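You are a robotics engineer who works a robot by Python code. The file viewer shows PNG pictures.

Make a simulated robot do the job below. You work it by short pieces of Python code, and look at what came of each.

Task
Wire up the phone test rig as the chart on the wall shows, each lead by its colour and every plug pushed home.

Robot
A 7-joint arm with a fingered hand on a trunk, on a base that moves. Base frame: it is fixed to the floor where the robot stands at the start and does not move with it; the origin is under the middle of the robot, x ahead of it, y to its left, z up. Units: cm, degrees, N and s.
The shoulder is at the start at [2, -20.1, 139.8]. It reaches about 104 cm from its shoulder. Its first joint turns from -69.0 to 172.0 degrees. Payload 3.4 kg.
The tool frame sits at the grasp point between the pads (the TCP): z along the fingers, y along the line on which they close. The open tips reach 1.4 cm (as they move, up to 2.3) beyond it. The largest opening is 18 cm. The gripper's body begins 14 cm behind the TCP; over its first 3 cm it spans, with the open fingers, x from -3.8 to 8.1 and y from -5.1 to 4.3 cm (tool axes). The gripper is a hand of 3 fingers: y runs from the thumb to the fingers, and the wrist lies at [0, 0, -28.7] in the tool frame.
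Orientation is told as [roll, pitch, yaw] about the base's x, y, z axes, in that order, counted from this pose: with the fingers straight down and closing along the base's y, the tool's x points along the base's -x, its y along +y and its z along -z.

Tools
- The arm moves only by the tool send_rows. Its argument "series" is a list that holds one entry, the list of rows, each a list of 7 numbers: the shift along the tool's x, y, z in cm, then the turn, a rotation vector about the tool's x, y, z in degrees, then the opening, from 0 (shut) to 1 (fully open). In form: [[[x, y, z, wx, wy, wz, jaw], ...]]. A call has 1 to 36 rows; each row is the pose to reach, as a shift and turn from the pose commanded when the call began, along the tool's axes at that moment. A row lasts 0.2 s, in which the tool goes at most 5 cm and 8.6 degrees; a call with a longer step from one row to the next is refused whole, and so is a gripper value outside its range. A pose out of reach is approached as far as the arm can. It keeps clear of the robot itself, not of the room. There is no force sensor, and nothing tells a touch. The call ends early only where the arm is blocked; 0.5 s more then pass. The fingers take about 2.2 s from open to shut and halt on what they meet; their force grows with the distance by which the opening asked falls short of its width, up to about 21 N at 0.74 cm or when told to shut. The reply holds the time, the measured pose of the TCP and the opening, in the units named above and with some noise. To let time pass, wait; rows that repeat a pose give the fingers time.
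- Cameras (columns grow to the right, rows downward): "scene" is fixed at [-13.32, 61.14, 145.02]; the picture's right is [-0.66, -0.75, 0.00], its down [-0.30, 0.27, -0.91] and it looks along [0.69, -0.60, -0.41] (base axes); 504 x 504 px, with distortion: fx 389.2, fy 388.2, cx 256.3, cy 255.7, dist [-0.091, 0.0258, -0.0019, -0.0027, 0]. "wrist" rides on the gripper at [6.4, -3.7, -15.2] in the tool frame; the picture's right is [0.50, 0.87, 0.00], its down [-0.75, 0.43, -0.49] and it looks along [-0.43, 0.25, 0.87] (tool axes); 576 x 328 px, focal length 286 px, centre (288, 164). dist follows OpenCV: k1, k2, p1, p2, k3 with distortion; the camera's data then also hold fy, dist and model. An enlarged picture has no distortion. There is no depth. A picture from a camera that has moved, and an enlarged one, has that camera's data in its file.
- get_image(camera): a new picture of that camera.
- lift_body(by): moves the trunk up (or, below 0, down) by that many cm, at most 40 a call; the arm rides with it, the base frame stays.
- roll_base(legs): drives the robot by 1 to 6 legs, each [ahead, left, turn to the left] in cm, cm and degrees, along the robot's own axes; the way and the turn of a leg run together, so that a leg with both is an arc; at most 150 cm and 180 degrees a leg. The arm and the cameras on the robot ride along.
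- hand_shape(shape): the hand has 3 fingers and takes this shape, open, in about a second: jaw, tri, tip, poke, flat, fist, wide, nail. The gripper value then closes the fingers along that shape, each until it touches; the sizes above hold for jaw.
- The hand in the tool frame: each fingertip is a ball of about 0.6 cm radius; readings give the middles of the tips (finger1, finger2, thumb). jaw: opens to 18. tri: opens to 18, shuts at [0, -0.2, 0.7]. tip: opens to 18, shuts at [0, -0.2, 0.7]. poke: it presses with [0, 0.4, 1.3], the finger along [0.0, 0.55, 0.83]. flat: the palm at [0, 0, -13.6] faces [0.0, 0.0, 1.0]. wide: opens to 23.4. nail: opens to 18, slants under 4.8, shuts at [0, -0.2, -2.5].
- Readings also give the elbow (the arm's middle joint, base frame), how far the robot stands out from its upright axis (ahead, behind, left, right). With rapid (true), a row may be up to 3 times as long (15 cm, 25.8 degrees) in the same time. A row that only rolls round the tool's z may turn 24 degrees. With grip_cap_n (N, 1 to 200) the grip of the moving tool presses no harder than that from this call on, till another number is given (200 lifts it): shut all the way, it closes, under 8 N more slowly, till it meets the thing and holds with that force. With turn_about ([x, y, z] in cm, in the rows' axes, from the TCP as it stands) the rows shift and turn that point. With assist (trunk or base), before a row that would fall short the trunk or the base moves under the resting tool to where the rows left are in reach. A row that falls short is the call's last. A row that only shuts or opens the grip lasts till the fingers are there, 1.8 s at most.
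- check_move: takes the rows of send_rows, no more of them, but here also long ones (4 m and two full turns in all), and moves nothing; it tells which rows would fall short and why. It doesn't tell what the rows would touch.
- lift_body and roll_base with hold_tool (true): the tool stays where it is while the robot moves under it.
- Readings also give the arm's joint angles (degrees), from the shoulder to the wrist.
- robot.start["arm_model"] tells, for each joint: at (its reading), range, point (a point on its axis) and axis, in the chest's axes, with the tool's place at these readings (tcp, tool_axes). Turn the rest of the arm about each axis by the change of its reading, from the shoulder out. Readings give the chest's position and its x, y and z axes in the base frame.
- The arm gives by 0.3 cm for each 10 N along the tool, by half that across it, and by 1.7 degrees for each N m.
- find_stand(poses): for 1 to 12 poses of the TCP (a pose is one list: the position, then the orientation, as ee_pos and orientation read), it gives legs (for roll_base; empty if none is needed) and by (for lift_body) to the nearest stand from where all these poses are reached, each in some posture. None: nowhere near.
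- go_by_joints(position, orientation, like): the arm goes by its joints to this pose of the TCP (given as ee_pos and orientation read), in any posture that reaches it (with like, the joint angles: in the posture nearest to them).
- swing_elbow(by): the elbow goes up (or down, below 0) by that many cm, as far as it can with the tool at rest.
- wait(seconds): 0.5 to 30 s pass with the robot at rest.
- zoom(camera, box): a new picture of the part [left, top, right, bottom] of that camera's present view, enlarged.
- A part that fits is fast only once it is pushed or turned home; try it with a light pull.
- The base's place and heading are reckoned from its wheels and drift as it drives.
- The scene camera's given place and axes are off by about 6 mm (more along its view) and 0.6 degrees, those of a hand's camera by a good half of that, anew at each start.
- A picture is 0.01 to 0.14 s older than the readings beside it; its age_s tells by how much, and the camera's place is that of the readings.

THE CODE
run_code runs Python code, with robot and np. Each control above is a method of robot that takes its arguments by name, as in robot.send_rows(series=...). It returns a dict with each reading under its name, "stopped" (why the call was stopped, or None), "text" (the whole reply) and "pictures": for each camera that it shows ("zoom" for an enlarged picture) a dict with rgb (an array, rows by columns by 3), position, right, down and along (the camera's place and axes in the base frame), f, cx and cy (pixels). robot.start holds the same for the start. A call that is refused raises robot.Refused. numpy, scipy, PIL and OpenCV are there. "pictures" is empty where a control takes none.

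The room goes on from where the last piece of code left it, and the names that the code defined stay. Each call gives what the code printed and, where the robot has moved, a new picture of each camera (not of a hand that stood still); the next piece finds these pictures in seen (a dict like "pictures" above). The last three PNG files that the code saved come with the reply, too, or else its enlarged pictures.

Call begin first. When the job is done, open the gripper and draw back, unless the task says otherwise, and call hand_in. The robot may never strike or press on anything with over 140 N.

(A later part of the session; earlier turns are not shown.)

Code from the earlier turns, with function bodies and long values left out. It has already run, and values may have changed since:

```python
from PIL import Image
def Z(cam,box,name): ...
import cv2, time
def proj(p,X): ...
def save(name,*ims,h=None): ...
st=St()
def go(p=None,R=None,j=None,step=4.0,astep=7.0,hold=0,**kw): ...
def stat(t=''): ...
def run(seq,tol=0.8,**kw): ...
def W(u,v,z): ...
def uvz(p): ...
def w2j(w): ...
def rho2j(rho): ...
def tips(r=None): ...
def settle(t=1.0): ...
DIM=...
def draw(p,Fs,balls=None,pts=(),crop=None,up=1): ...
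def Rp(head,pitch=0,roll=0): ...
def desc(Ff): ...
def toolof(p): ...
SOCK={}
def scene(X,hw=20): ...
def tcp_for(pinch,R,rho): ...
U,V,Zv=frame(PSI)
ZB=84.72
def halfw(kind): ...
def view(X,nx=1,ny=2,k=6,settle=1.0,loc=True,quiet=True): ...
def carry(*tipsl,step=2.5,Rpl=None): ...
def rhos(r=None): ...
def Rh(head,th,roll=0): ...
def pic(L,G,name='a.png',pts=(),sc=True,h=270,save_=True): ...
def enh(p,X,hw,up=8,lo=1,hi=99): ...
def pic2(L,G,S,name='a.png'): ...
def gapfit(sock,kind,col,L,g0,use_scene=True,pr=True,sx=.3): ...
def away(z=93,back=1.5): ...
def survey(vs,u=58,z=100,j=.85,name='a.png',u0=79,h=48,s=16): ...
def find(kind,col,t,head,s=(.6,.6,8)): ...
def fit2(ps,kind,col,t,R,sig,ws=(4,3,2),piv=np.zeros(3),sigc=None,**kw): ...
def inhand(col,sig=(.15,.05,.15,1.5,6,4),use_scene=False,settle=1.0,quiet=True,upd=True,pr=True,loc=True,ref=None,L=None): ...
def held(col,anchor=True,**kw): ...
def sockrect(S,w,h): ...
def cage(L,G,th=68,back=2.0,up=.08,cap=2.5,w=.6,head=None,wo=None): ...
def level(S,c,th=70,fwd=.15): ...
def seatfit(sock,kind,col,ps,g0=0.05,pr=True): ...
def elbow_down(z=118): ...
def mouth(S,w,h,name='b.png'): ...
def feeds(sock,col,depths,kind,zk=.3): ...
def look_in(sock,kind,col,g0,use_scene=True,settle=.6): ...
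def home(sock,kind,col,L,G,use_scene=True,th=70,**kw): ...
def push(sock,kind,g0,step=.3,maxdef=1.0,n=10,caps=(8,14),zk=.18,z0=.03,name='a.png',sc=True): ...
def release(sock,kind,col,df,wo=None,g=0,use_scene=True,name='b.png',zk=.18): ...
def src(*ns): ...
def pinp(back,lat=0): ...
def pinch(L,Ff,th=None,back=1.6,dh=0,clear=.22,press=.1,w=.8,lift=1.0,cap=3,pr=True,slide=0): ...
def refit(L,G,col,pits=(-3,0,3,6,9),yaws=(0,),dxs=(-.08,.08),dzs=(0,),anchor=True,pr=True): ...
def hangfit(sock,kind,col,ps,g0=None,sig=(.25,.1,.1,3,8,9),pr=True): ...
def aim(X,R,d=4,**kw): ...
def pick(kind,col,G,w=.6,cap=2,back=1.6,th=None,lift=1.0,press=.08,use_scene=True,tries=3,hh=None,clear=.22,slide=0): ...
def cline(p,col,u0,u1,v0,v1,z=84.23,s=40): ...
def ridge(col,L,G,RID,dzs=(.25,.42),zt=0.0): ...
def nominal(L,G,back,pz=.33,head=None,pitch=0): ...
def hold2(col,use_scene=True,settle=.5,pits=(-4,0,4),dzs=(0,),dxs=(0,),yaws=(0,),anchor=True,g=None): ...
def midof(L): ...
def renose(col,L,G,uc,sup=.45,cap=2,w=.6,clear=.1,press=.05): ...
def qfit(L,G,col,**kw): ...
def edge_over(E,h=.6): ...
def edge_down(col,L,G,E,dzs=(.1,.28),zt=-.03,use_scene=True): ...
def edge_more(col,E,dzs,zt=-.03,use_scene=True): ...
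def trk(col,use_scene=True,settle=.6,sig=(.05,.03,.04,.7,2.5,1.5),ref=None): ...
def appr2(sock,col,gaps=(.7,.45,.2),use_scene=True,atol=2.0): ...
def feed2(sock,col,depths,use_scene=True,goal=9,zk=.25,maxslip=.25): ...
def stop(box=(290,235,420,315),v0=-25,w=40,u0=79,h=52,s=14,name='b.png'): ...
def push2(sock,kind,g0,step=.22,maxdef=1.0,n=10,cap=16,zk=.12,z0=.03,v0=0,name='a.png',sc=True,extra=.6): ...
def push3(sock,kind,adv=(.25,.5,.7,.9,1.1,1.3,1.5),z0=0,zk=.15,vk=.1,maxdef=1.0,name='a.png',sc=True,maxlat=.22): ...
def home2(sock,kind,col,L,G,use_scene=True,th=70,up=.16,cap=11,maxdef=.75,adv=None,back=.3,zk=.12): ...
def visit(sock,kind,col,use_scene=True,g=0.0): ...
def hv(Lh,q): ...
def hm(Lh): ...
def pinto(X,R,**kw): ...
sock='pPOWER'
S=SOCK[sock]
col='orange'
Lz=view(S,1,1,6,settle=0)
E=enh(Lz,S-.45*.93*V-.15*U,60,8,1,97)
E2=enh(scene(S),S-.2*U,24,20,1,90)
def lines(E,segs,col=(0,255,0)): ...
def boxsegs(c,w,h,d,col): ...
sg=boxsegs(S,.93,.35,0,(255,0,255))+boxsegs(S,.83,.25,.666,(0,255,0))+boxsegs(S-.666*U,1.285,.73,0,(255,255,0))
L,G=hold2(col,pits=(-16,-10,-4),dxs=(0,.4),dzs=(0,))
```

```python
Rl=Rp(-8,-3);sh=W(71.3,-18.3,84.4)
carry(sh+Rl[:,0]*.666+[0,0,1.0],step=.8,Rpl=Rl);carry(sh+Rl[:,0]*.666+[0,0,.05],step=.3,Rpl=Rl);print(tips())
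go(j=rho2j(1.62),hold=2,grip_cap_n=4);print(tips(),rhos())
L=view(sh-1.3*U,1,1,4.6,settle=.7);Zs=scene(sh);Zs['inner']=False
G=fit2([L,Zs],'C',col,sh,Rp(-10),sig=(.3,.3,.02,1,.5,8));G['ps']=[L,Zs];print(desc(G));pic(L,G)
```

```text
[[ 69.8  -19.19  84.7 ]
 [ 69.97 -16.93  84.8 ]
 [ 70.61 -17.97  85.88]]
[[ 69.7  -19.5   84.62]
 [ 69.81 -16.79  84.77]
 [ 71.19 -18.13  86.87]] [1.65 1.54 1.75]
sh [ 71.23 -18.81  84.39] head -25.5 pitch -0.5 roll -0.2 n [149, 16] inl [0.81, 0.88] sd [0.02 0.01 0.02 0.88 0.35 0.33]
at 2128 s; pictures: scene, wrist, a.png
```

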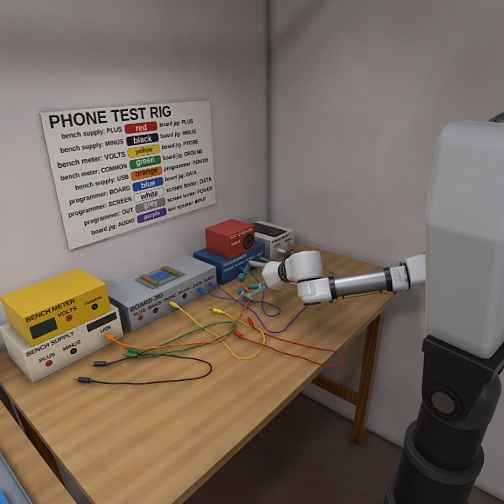

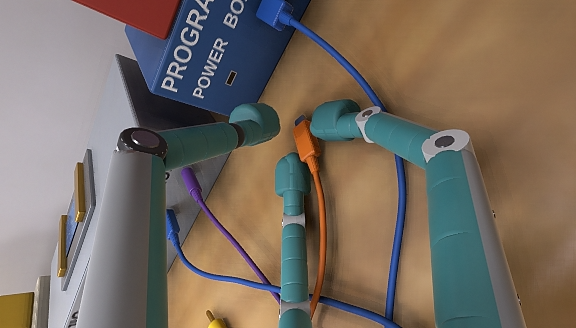

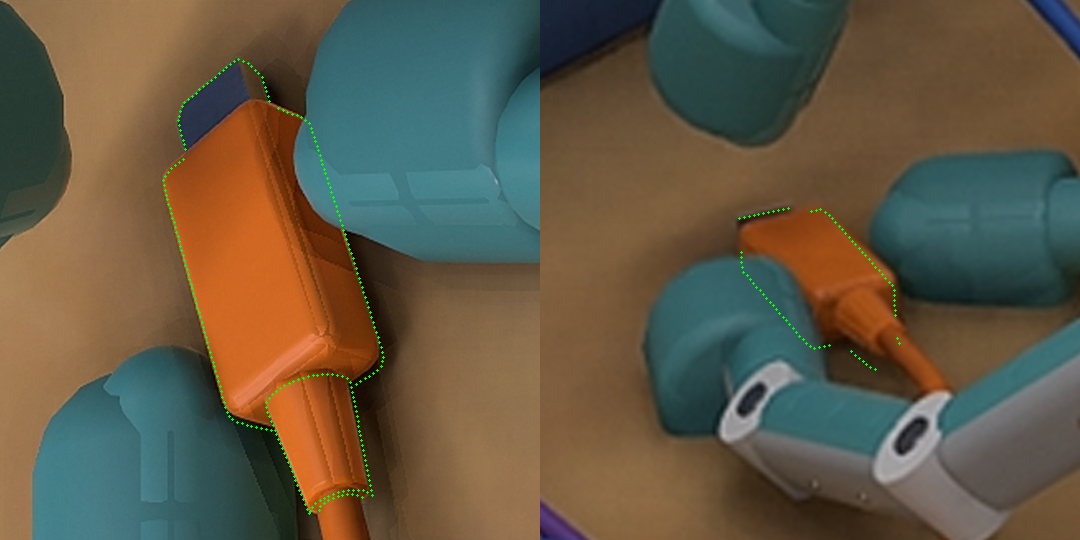

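```python
def repinch(L,pin,kind,w=.9,cap=4,press=.12,lift=1.0,back=1.8):
    rho=np.mean(rhos()[:2]);rf=(halfw(kind)+.6)/.866-.15;R=st.R;tp,tR=toolof(L);pin=np.array(pin,float);pin[2]=ZB
    p0=st.p+tcp_for(pin,tR,rho)-tp;go(p0,step=.3,hold=1);p1=p0+tcp_for(pin,R,rf)-tcp_for(pin,R,rho)-[0,0,press]
    w0=st.j*18;n=max(1,int((w0-w)/.32));seq=[]
    for i in range(1,n+1): seq+=[(p0+(p1-p0)*min(1,i/max(1,n-.9)),st.R,w2j(w0+(w-w0)*i/n))]*2
    run(seq+[seq[-1]]*2,grip_cap_n=cap);print(' shut z',tips()[:,2],rhos())
    if lift: go(st.p+[0,0,lift+press],step=.4)
def regrasp_est(kind,back=1.8,pz=.33,head=None):
    L=view(st.p,1,1,4.6,settle=.6);H=nominal(L,dict(kind=kind),back,pz=pz,head=head);tp,tR=toolof(L);st.g=dict(kind=kind,t=tR.T@(H['t']-tp),R=tR.T@H['R']);return L
repinch(L,G['t']-1.85*G['R'][:,0],'C',press=.18)
regrasp_est('C');L,G=inhand('orange',sig=(.2,.1,.2,4,6,5),use_scene=True,settle=.5)
carry(S-4*U,step=.8)
for k in range(2): L,G,ok=held(col,use_scene=True,settle=.6)
pic(L,G)
```

```text
shut z [84.63 84.85 85.5 ] [1.29 1.06 0.79]
hand sh [ 71.24 -18.35  84.75] head -14.0 pitch -6.9 roll -6.6 n [117, 23] inl [0.82, 0.96] tip [ 71.88 -18.51  84.67] pinch [-1.75 -0.06  0.26] dtip [-0.12 -0.29 -0.23] drot [-6.1  7.3 -7.4]
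hand sh [ 72.56 -18.38  87.12] head 2.6 pitch 3.1 roll -0.2 n [111, 31] inl [0.84, 0.87] tip [ 73.22 -18.35  87.16] pinch [-1.79 -0.01  0.24] dtip [-0.05  0.13  0.12] drot [-0.1 -3.3  2.6]
hand sh [ 72.59 -18.33  87.18] head 4.9 pitch 3.8 roll -0.1 n [107, 34] inl [0.8, 0.97] tip [ 73.25 -18.27  87.22] pinch [-1.72 -0.05  0.14] dtip [0.04 0.08 0.06] drot [ 0.2 -0.7  2.3]
at 2139 s; pictures: scene, wrist, a.png
```

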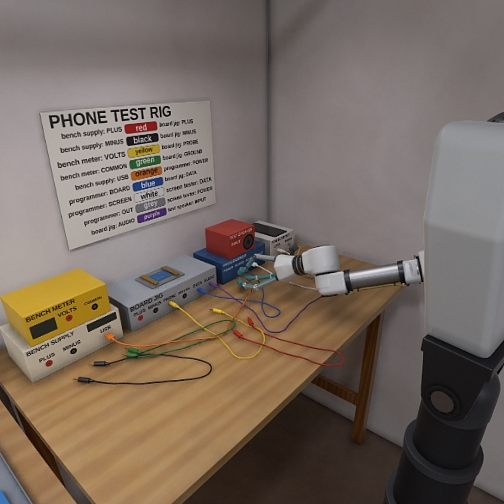

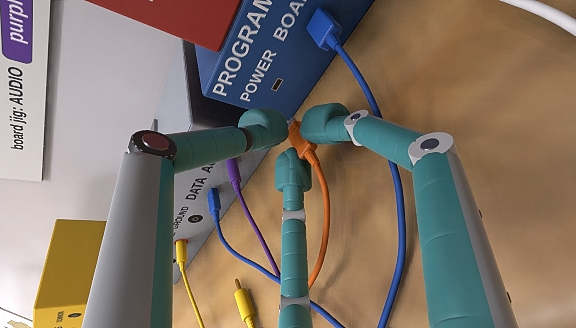

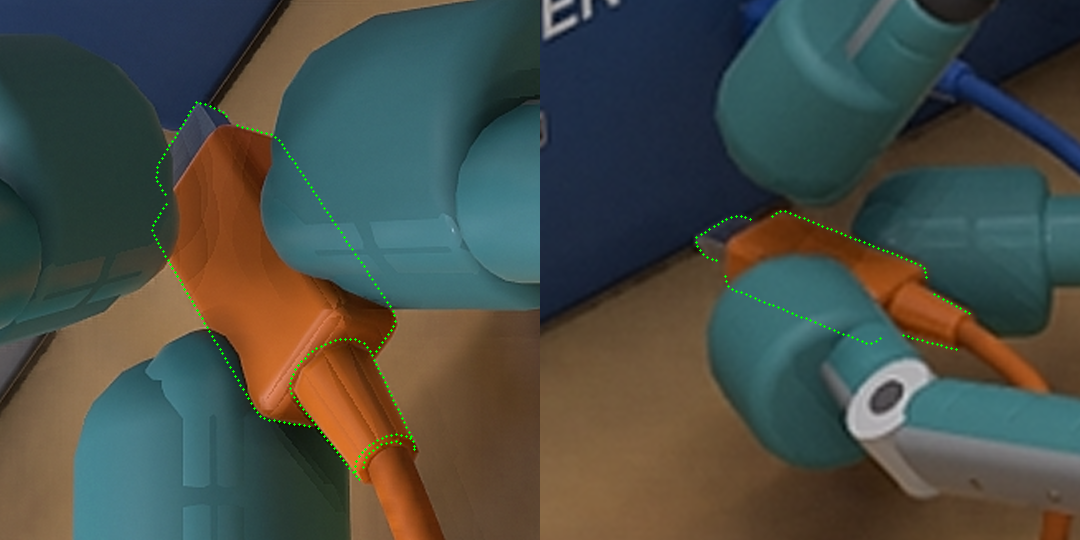

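```python
carry(S-4*U,step=.8);L,G=hold2(col,pits=(-2,0,2),yaws=(-2,0),dzs=(0,));pic(L,G,'c.png')
L,G=appr2(sock,col);st.ref=dict(st.g);L,G,give=feed2(sock,col,[.25]);mouth(S,.93,.35)
```

```text
pin [-1.78 -0.01  0.23]
   sh [ 72.55 -18.4   87.07] head -0.1 pitch 0.1 roll 0.8 n [99, 33] inl [0.79, 1.0] tip [ 73.22 -18.4   87.08] [1.07 1.13 1.11]
 appr [-0.71  0.04 -0.02] dtip [-0.01  0.03  0.06] drot [ 0.1 -1.4  0.8] [88, 13] [0.86, 0.92]
 appr [-0.41  0.03  0.06] dtip [-0.01  0.07  0.14] drot [ 0.  -2.7  2. ] [89, 19] [0.85, 1.0]
 appr [-0.19  0.05  0.01] dtip [-0.03  0.06  0.1 ] drot [ 0.1 -2.5  1.4] [95, 14] [0.8, 1.0]
 feed 0.25 hand [ 0.07 -0.01  0.  ] tip [0.02 0.01 0.06] give 0.18 pin [-1.7   0.04  0.22] ] head 3.4 pitch 4.6 roll 0.2 n [96, 12] inl [0.84, 1.0] [1.1  1.15 1.11]
at 2153 s; pictures: scene, wrist, c.png, a.png, b.png
```

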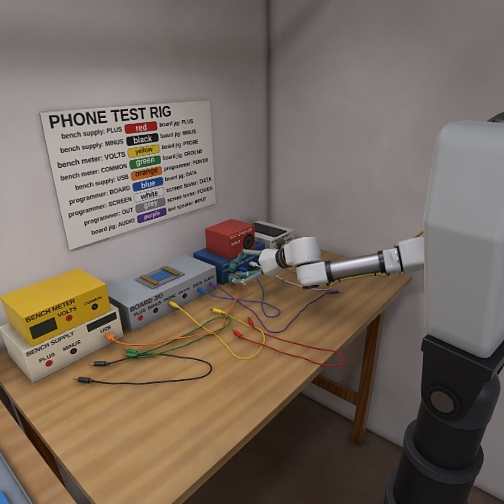

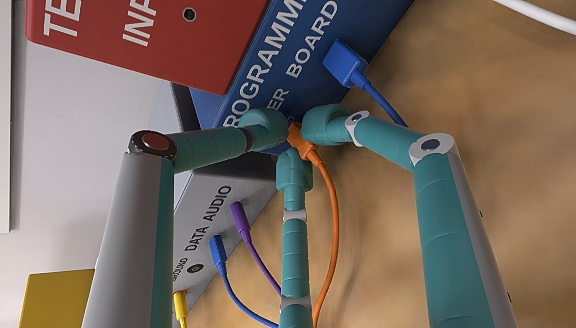

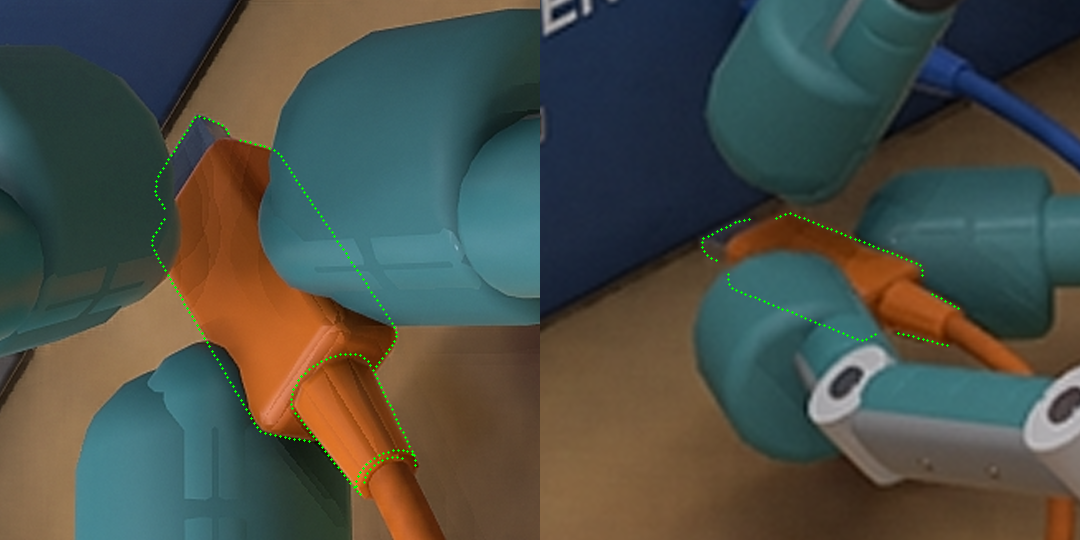

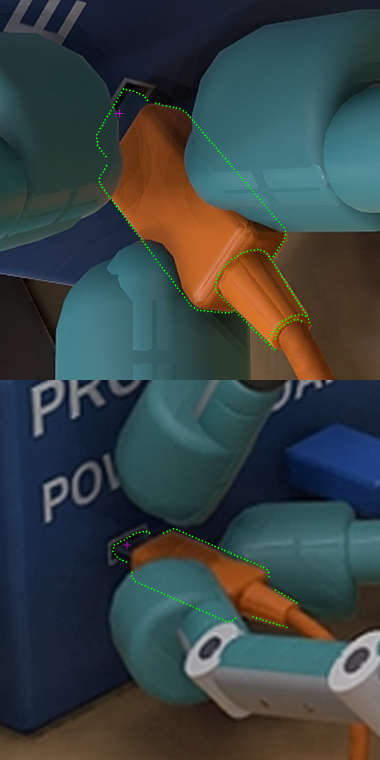

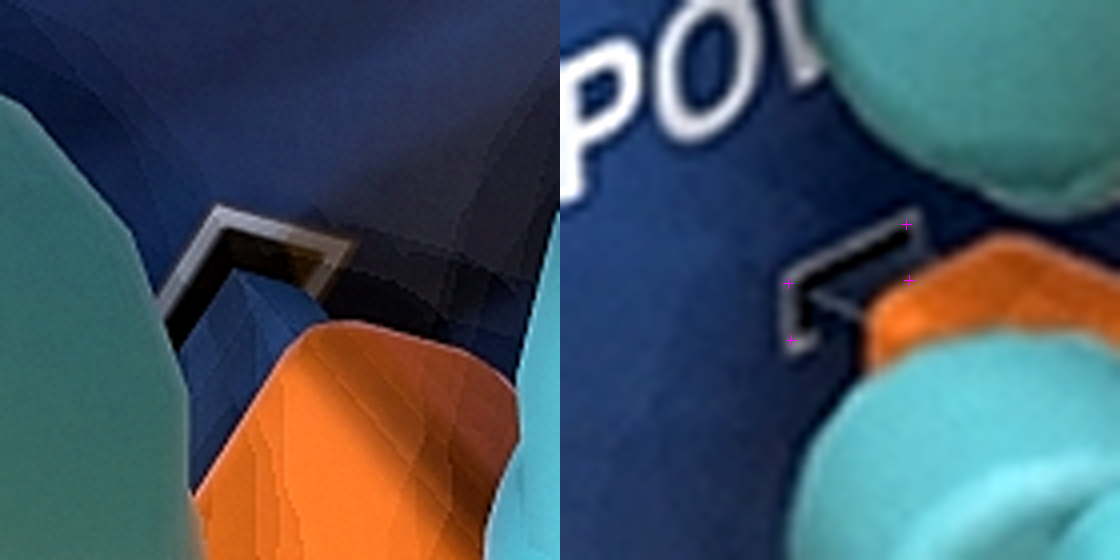

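```python
go(grip_cap_n=8,hold=2);print(rhos())
give,g=feeds(sock,col,[.45,.65,.85],'C',zk=.15);mouth(S,.93,.35)
```

```text
[1.17 1.15 1.11]
 feed 0.45 hand-tip [ 0.18 -0.04 -0.05] give 0.27 gap 0.60 ] head 3.9 pitch 3.8 roll 0.1 n [105] inl [0.82] [1.17 1.15 1.11]
 feed 0.65 hand-tip [ 0.34 -0.01  0.04] give 0.31 gap 0.50 ] head 3.0 pitch -0.1 roll 0.1 n [91] inl [0.8] [1.17 1.15 1.11]
 feed 0.85 hand-tip [ 0.44 -0.02  0.02] give 0.41 gap 0.47 ] head 3.5 pitch -1.2 roll 0.2 n [86] inl [0.76] [1.02 1.15 1.11]
at 2157 s; pictures: scene, wrist, a.png, b.png
```

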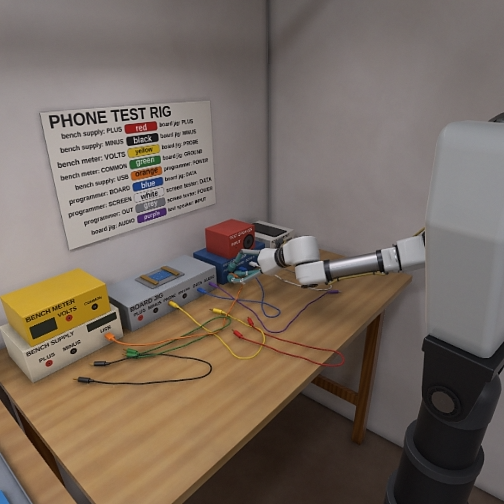

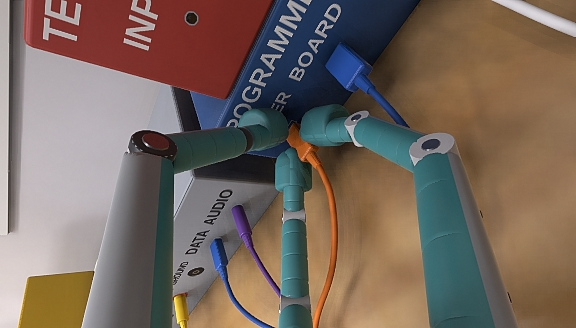

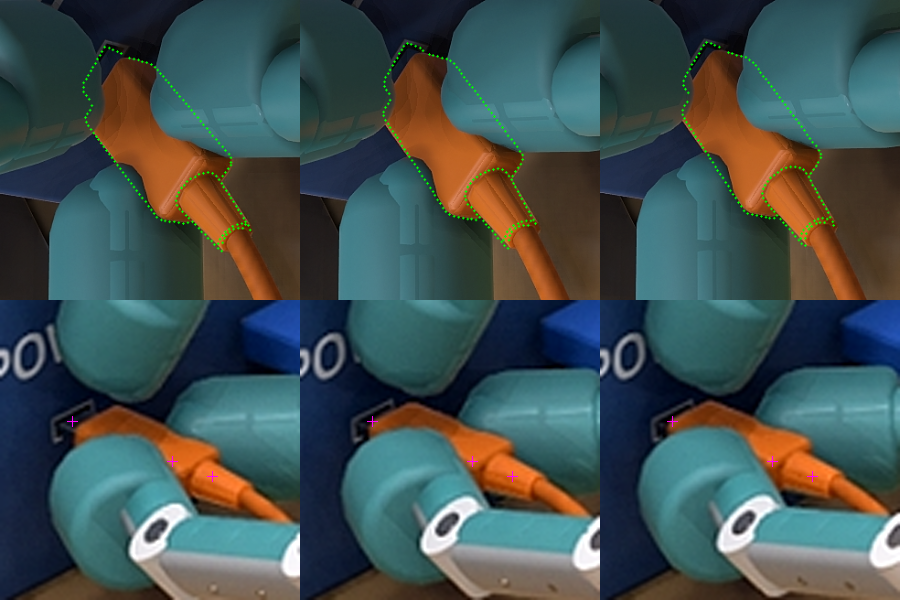

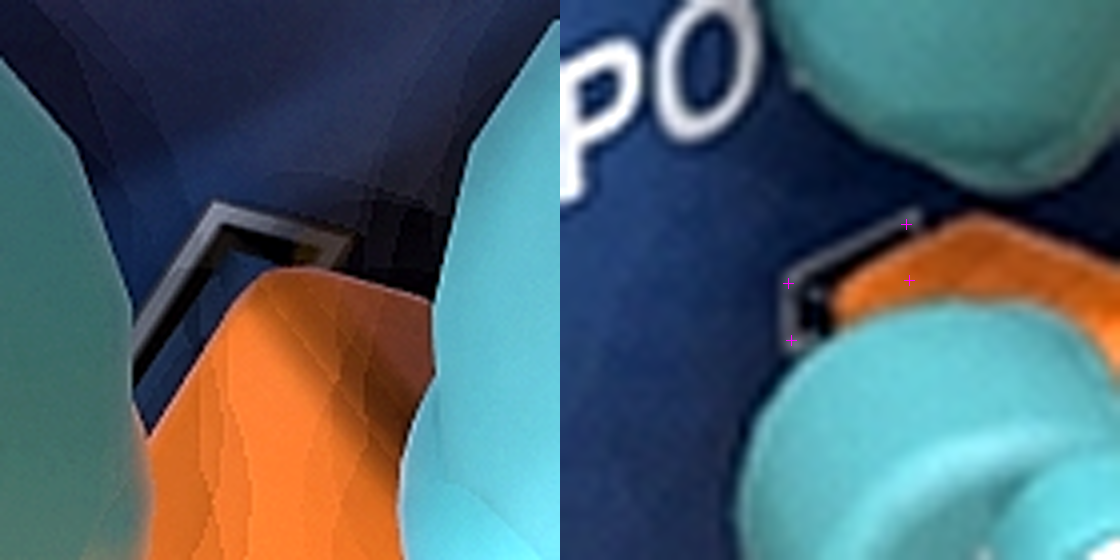

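```python
go(grip_cap_n=10,hold=2);print(rhos())
def feedrel(sock,col,kind,steps,zk=.1):
    S=SOCK[sock];ims=[]
    for d in steps:
        go(st.p+d*U+Zv*zk*d,step=.1,hold=1)
        L=view(S-2.0*U,1,1,4.6,settle=.5);tp,tR=toolof(L);g=st.ref;nom=tp+tR@(g['t']+g['R'][:,0]*DIM[kind]['l'])
        cmd=uvz(st.p+st.off-S)[0];give=cmd-uvz(nom-S)[0]
        G=gapfit(sock,kind,col,L,DIM[kind]['l']-uvz(nom-S)[0]+.15,use_scene=True,pr=False,sx=.2)
        print(f' cmd {cmd:.2f} hand-tip {uvz(nom-S)} give {give:.2f} gap {G["gap"]:.2f}',desc(G).split(' sd')[0][24:],rhos())
        E=enh(scene(S-2*U),S-2.0*U,50,3,1,99.5)
        ims.append(np.vstack([cv2.resize(draw(L,G)[:,124:452],(300,300)),draw(E,[],pts=[S-x*U for x in (0,DIM[kind]['L'],DIM[kind]['L']+1)])]))
        if min(rhos()[:2])<.8: break
    save('a.png',*ims);return give,G['gap']
give,g=feedrel(sock,col,'C',[.18,.18]);mouth(S,.93,.35)
```

```text
[1.2  1.15 1.11]
 cmd 1.03 hand-tip [ 0.52 -0.01  0.03] give 0.51 gap 0.42 ] head 4.3 pitch -0.7 roll 0.2 n [96, 19] inl [0.74, 0.63] [1.2  1.15 1.11]
 cmd 1.21 hand-tip [ 0.77 -0.    0.09] give 0.44 gap 0.09 ] head 2.3 pitch -1.3 roll 0.1 n [97, 16] inl [0.81, 0.88] [1.2  1.18 1.11]
at 2161 s; pictures: scene, wrist, a.png, b.png
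```

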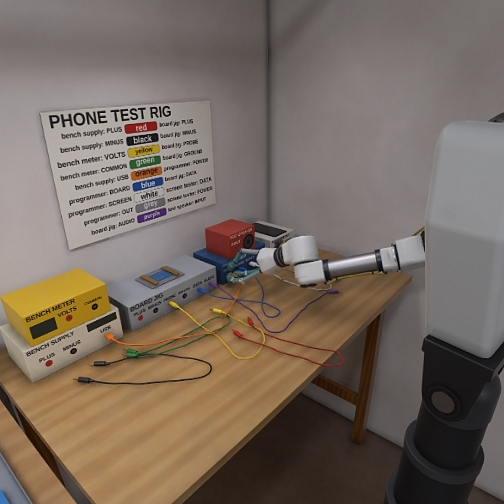

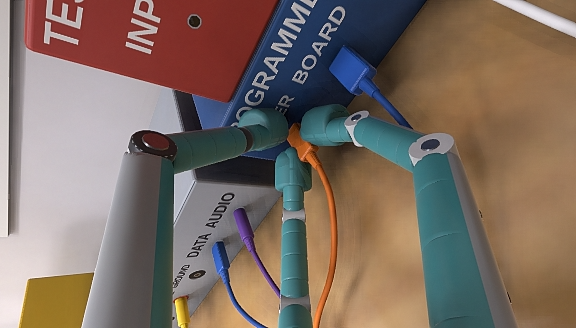

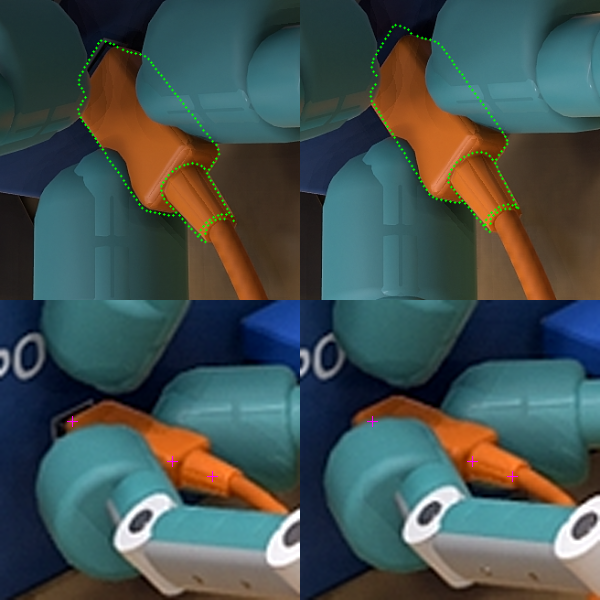

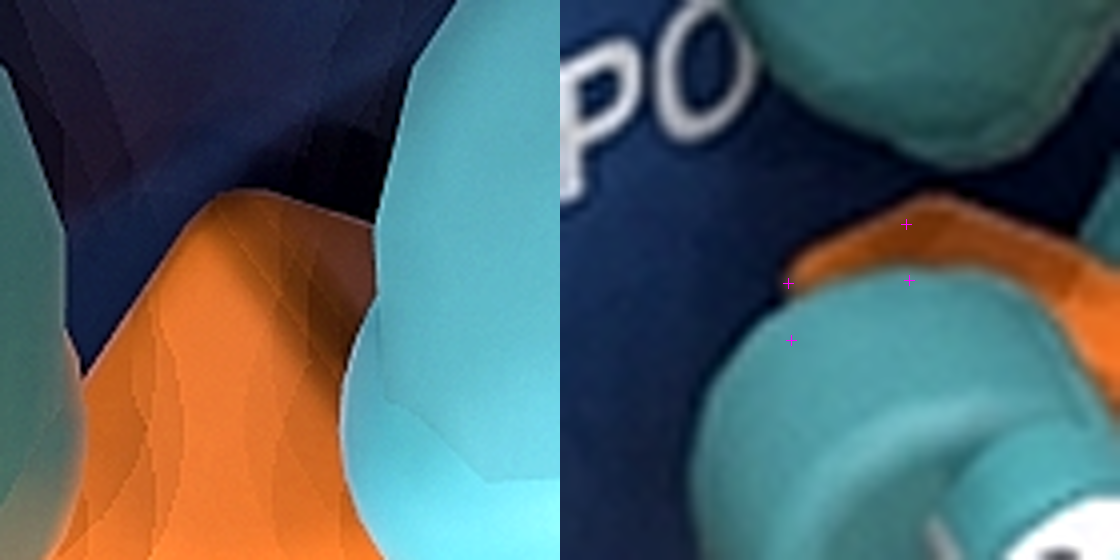

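```python
give,g=feedrel(sock,col,'C',[.18]);L,G=release(sock,'C',col,give,g=g,name='c.png')
```

```text
cmd 1.39 hand-tip [0.81 0.   0.05] give 0.58 gap 0.09 ] head 1.8 pitch -0.5 roll 0.1 n [83, 15] inl [0.72, 0.87] [1.1  1.2  1.11]
seat gap 0.133 sh [ 77.12 -18.58  87.22] head 0.3 pitch 3.3 roll 0.4 n [131, 25] inl [0.87, 0.88] sd [0.03 0.02 0.02 1.3  0.67 0.47]
at 2167 s; pictures: scene, wrist, a.png, c.png
```

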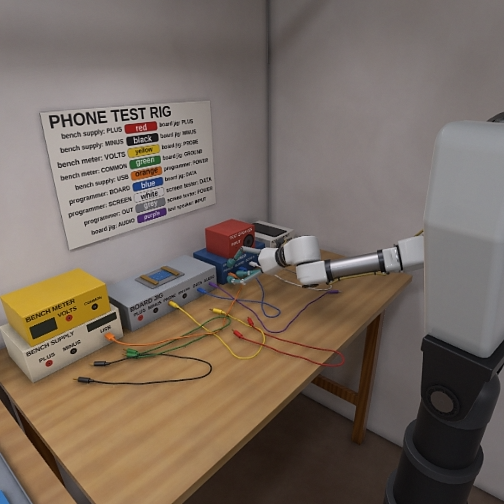

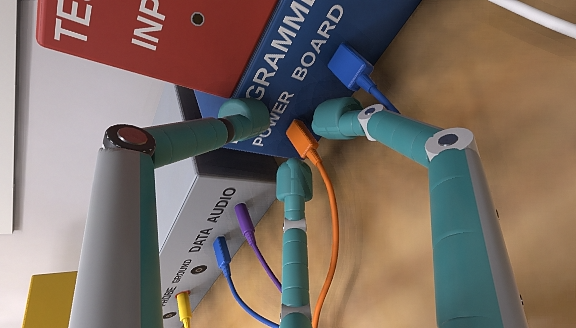

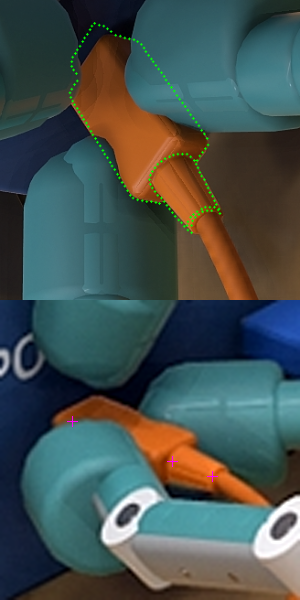

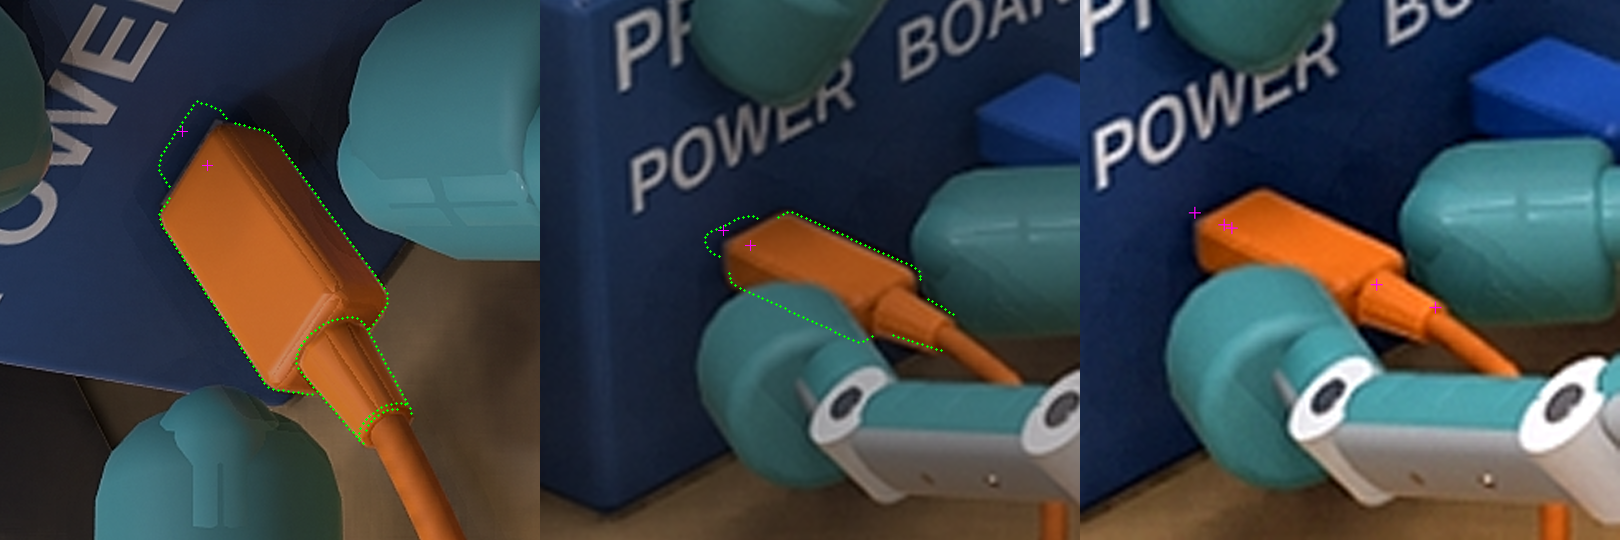

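```python
L,G=home2(sock,'C',col,L,G,up=.16)
```

```text
cage [0.69 0.91 0.9 ] 0.58 [[74.11, -19.18, 86.87], [73.98, -17.83, 86.76], [74.48, -18.51, 88.07]] [ 74.29 -18.59  87.05]
 push 0.3 give [0.35 0.07 0.06] centre [-2.96 -0.07  0.09] [0.69 0.87 0.53]
 push 0.55 give [0.57 0.1  0.14] centre [-2.93 -0.07  0.06] [0.83 0.93 0.53]
 push 0.8 give [0.78 0.11 0.13] centre [-2.9  -0.06  0.09] [0.83 0.81 0.3 ]
seat gap 0.026 sh [ 77.23 -18.56  87.22] head -0.6 pitch 0.8 roll 0.4 n [123, 52] inl [0.95, 0.98] sd [0.04 0.01 0.02 1.29 0.59 0.39]
at 2183 s; pictures: scene, wrist, a.png, b.png
```

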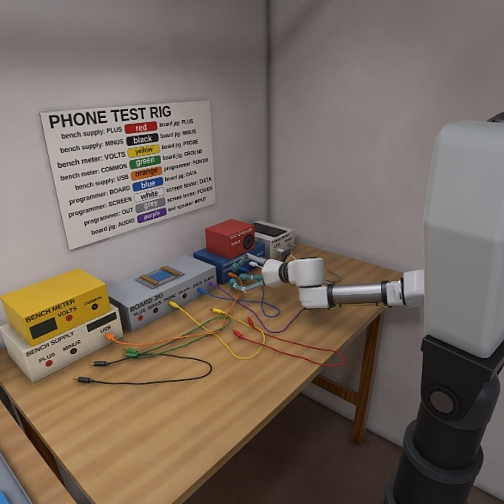

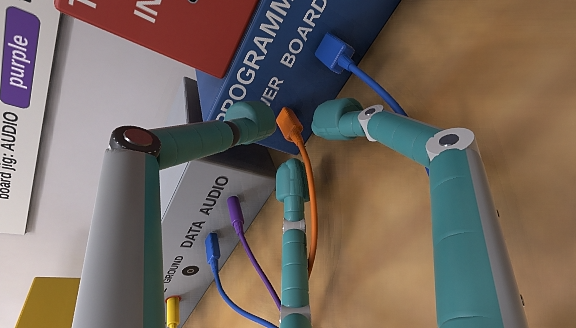

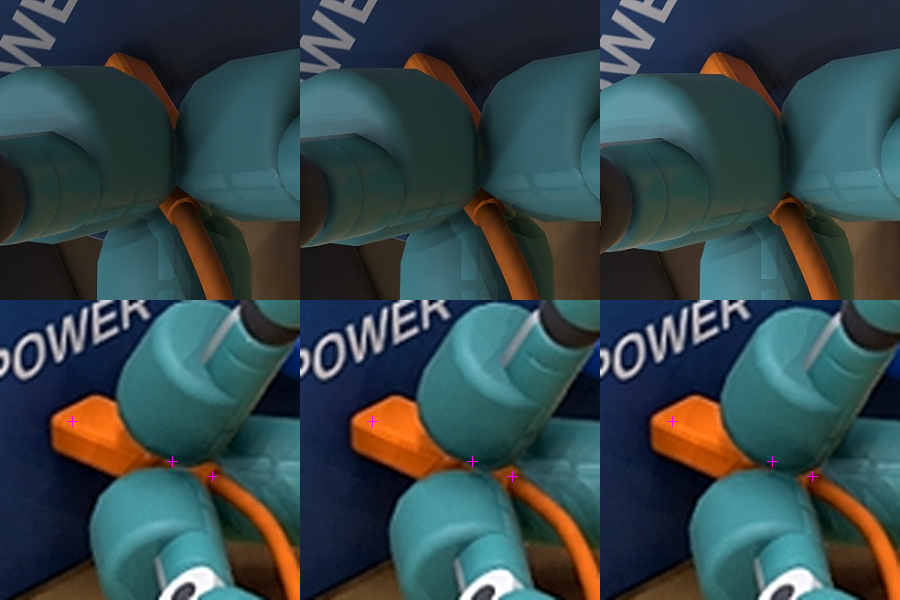

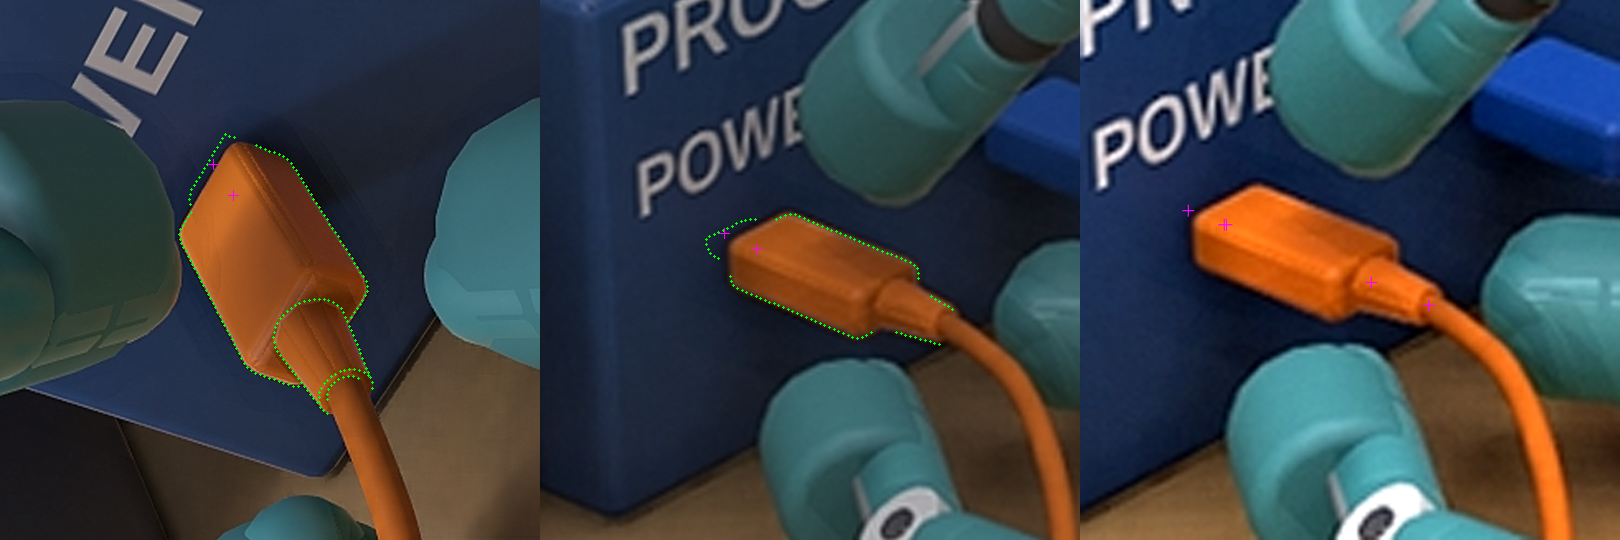

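```python
away();L,G=visit('jAUDIO','jack','purple');pic2(L,G,SOCK['jAUDIO'],'a.png')
```

```text
seat gap -0.026 sh [77.28 -9.85 87.21] head 0.4 pitch 0.2 roll -0.0 n [125, 56] inl [0.9, 1.0] sd [0.04 0.01 0.02 0.01 0.47 0.38]
at 2192 s; pictures: scene, wrist, a.png
```

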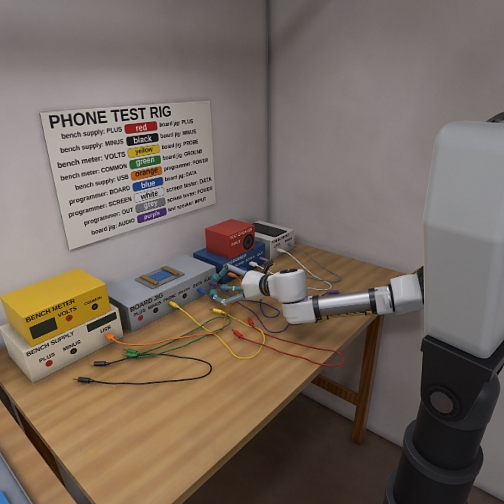

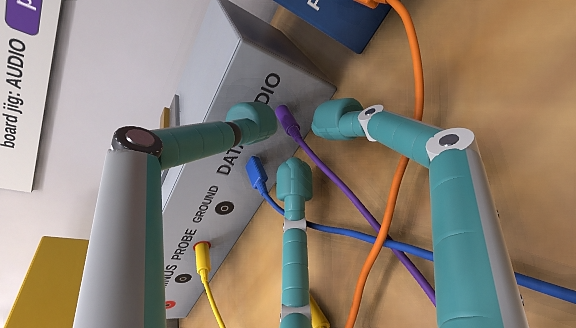

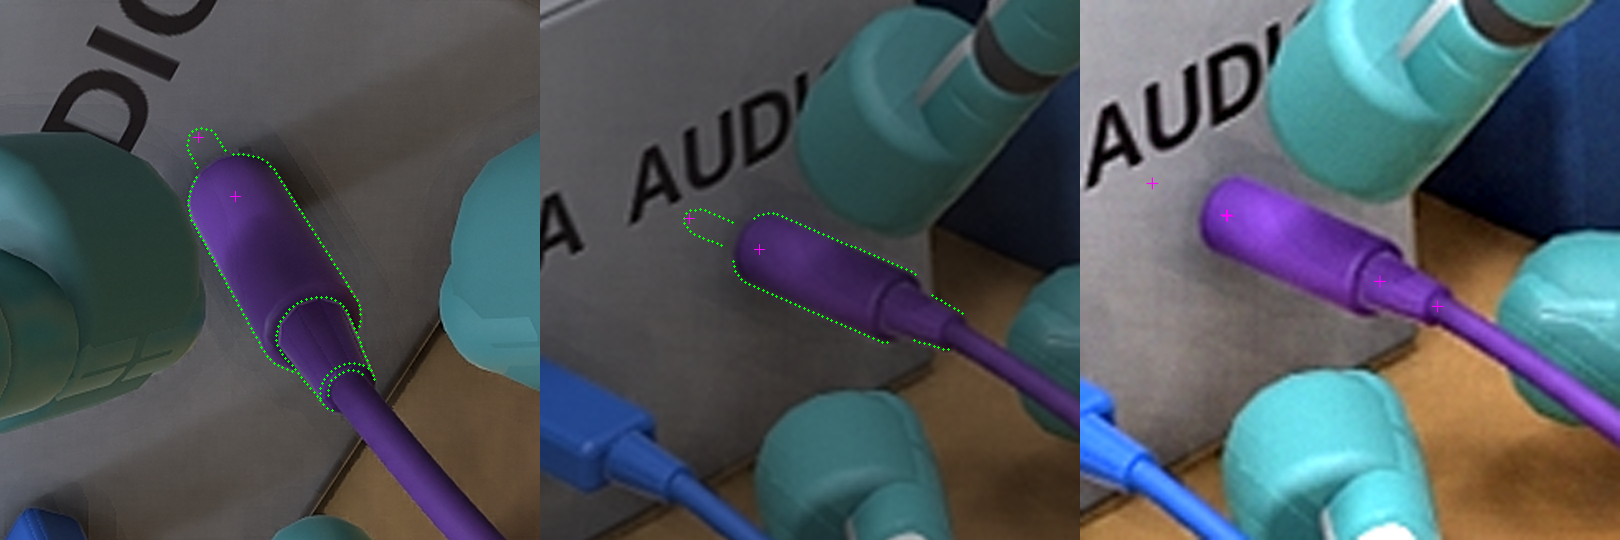

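```python
L,G=home2('jAUDIO','jack','purple',L,G,up=.1,maxdef=.65)
```

```text
cage [0.81 0.8  0.95] 0.76 [[74.01, -10.55, 87.05], [74.06, -9.08, 87.0], [74.35, -9.89, 88.26]] [74.31 -9.87 87.2 ]
 push 0.3 give [0.33 0.02 0.  ] centre [-2.92 -0.02  0.1 ] [0.65 0.8  0.56]
 push 0.55 give [0.51 0.02 0.01] centre [-2.85  0.02  0.13] [0.65 0.84 0.32]
 push 0.8 give [ 0.7   0.02 -0.03] centre [-2.79  0.03  0.19] [0.8  0.79 0.48]
seat gap -0.044 sh [77.3  -9.84 87.21] head 0.0 pitch 0.5 roll -0.0 n [128, 56] inl [0.91, 1.0] sd [0.04 0.01 0.02 0.01 0.48 0.36]
at 2207 s; pictures: scene, wrist, a.png, b.png
```

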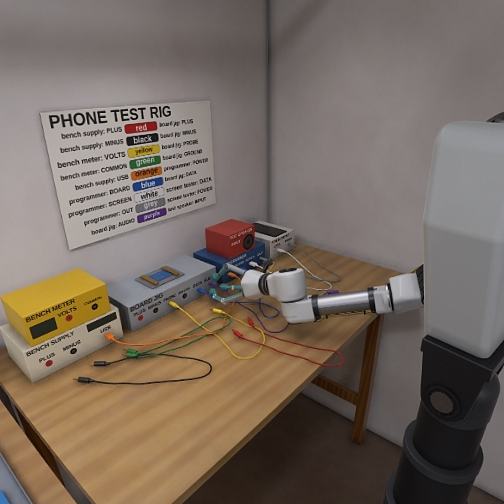

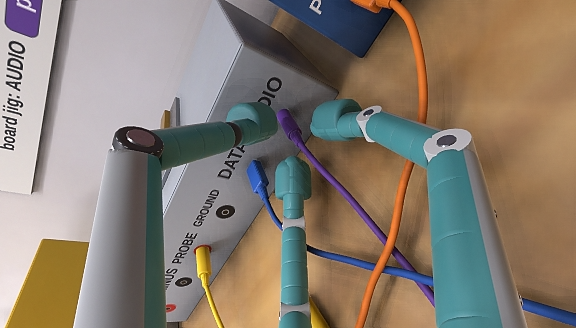

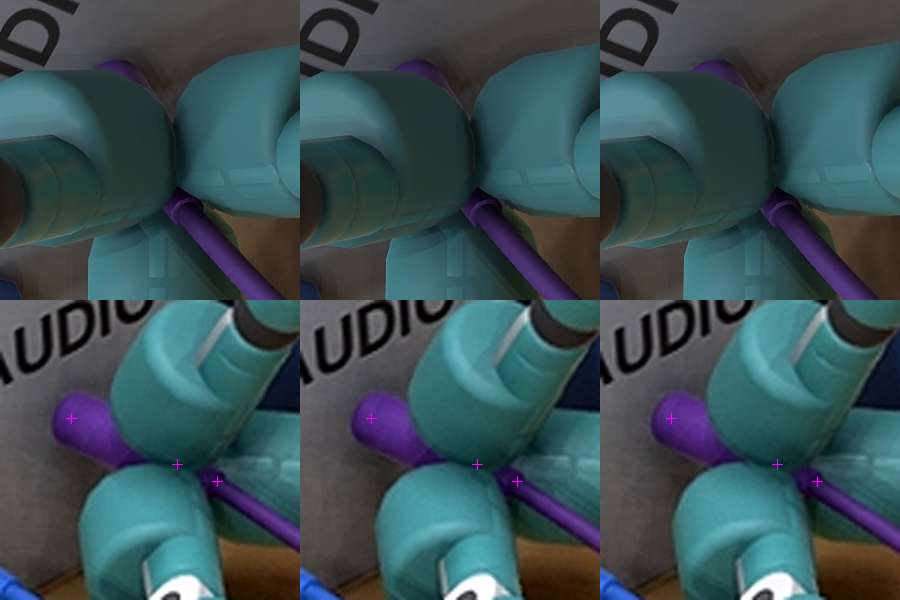

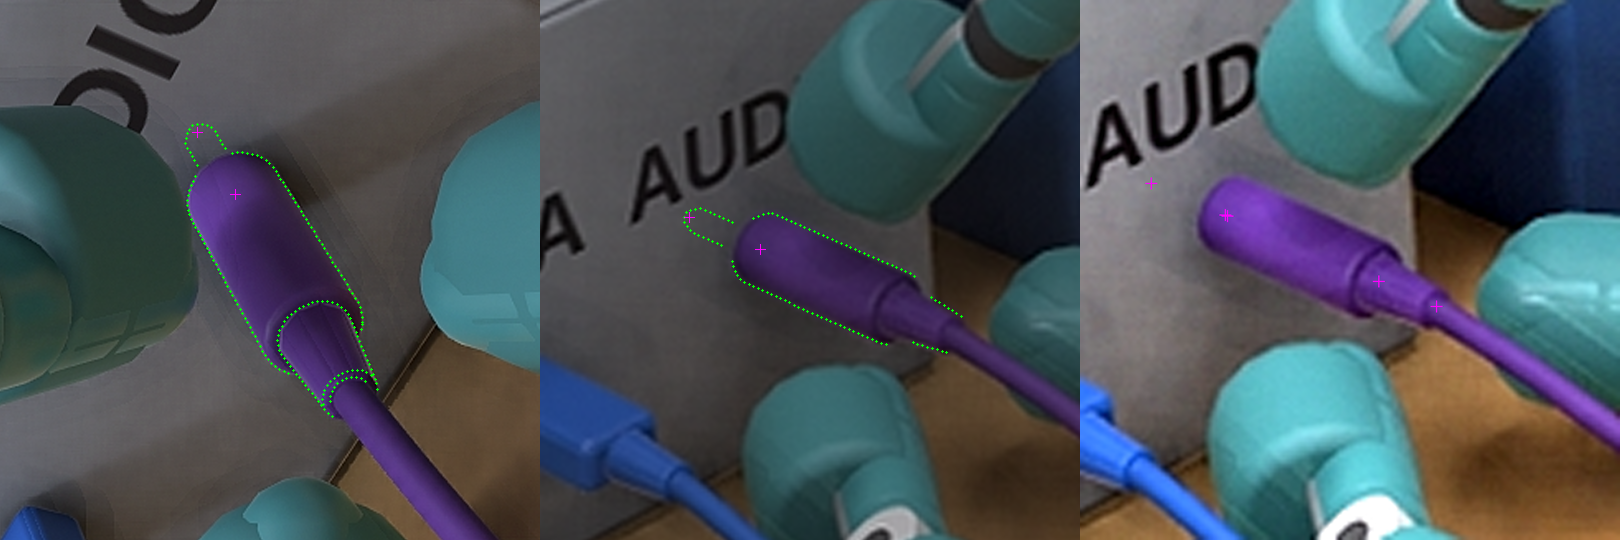

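```python
away();P=survey([-6,8,20,30],u=55,z=104,j=.9,s=17,h=46);stat();Z('scene',(40,250,330,430),'b.png')
```

```text
t 2222.2 pos [50.03, 37.77, 103.79] dev [ 0.01  0.05 -0.21] [ 0. -0. -0.] w 16.44 elb [31.63, 2.25, 115.59] q [56.4, -11.8, -78.7, 95.2, 25.4, -106.0, -100.1]
at 2222 s; pictures: scene, wrist, a.png, b.png
```

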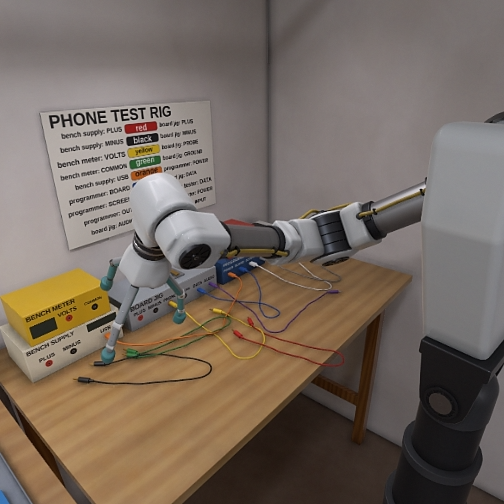

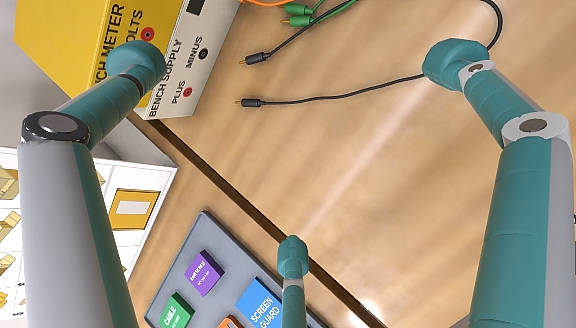

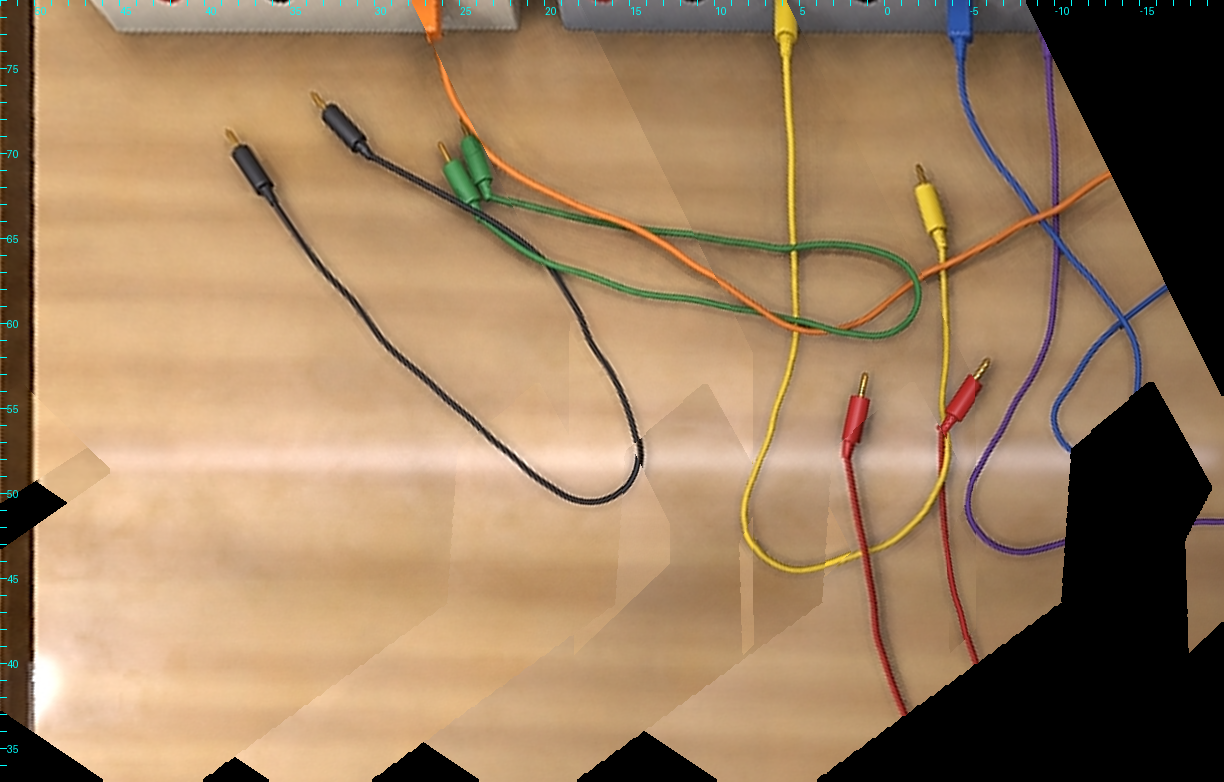

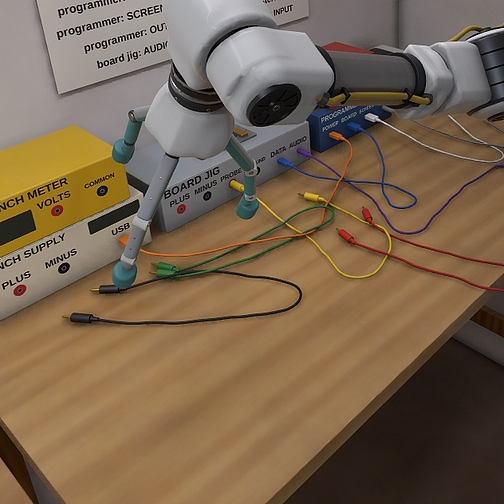

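```python
col='black';kind='banana'
go(W(60,30,98),Rh(20,45),j=.3,step=2.5,astep=5);elbow_down()
aim(W(69.4,37.5,84.6),Rh(28,52),d=6,j=.25,step=2,astep=5);stat()
L,G=find(kind,col,W(70.5,38.3,84.6),33);pic(L,G)
```

```text
t 2226.5 pos [61.73, 43.68, 88.65] dev [-0.02  0.31 -0.31] [-0.24  0.32  0.1 ] w 4.4 elb [30.06, -3.03, 111.42] q [51.5, -4.0, -94.4, 70.2, 4.7, -46.1, -111.2]
find sh [69.97 37.81 84.61] head 33.3 pitch -0.1 roll 0.0 n [165, 84] inl [0.84, 1.0]
at 2227 s; pictures: scene, wrist, a.png
```

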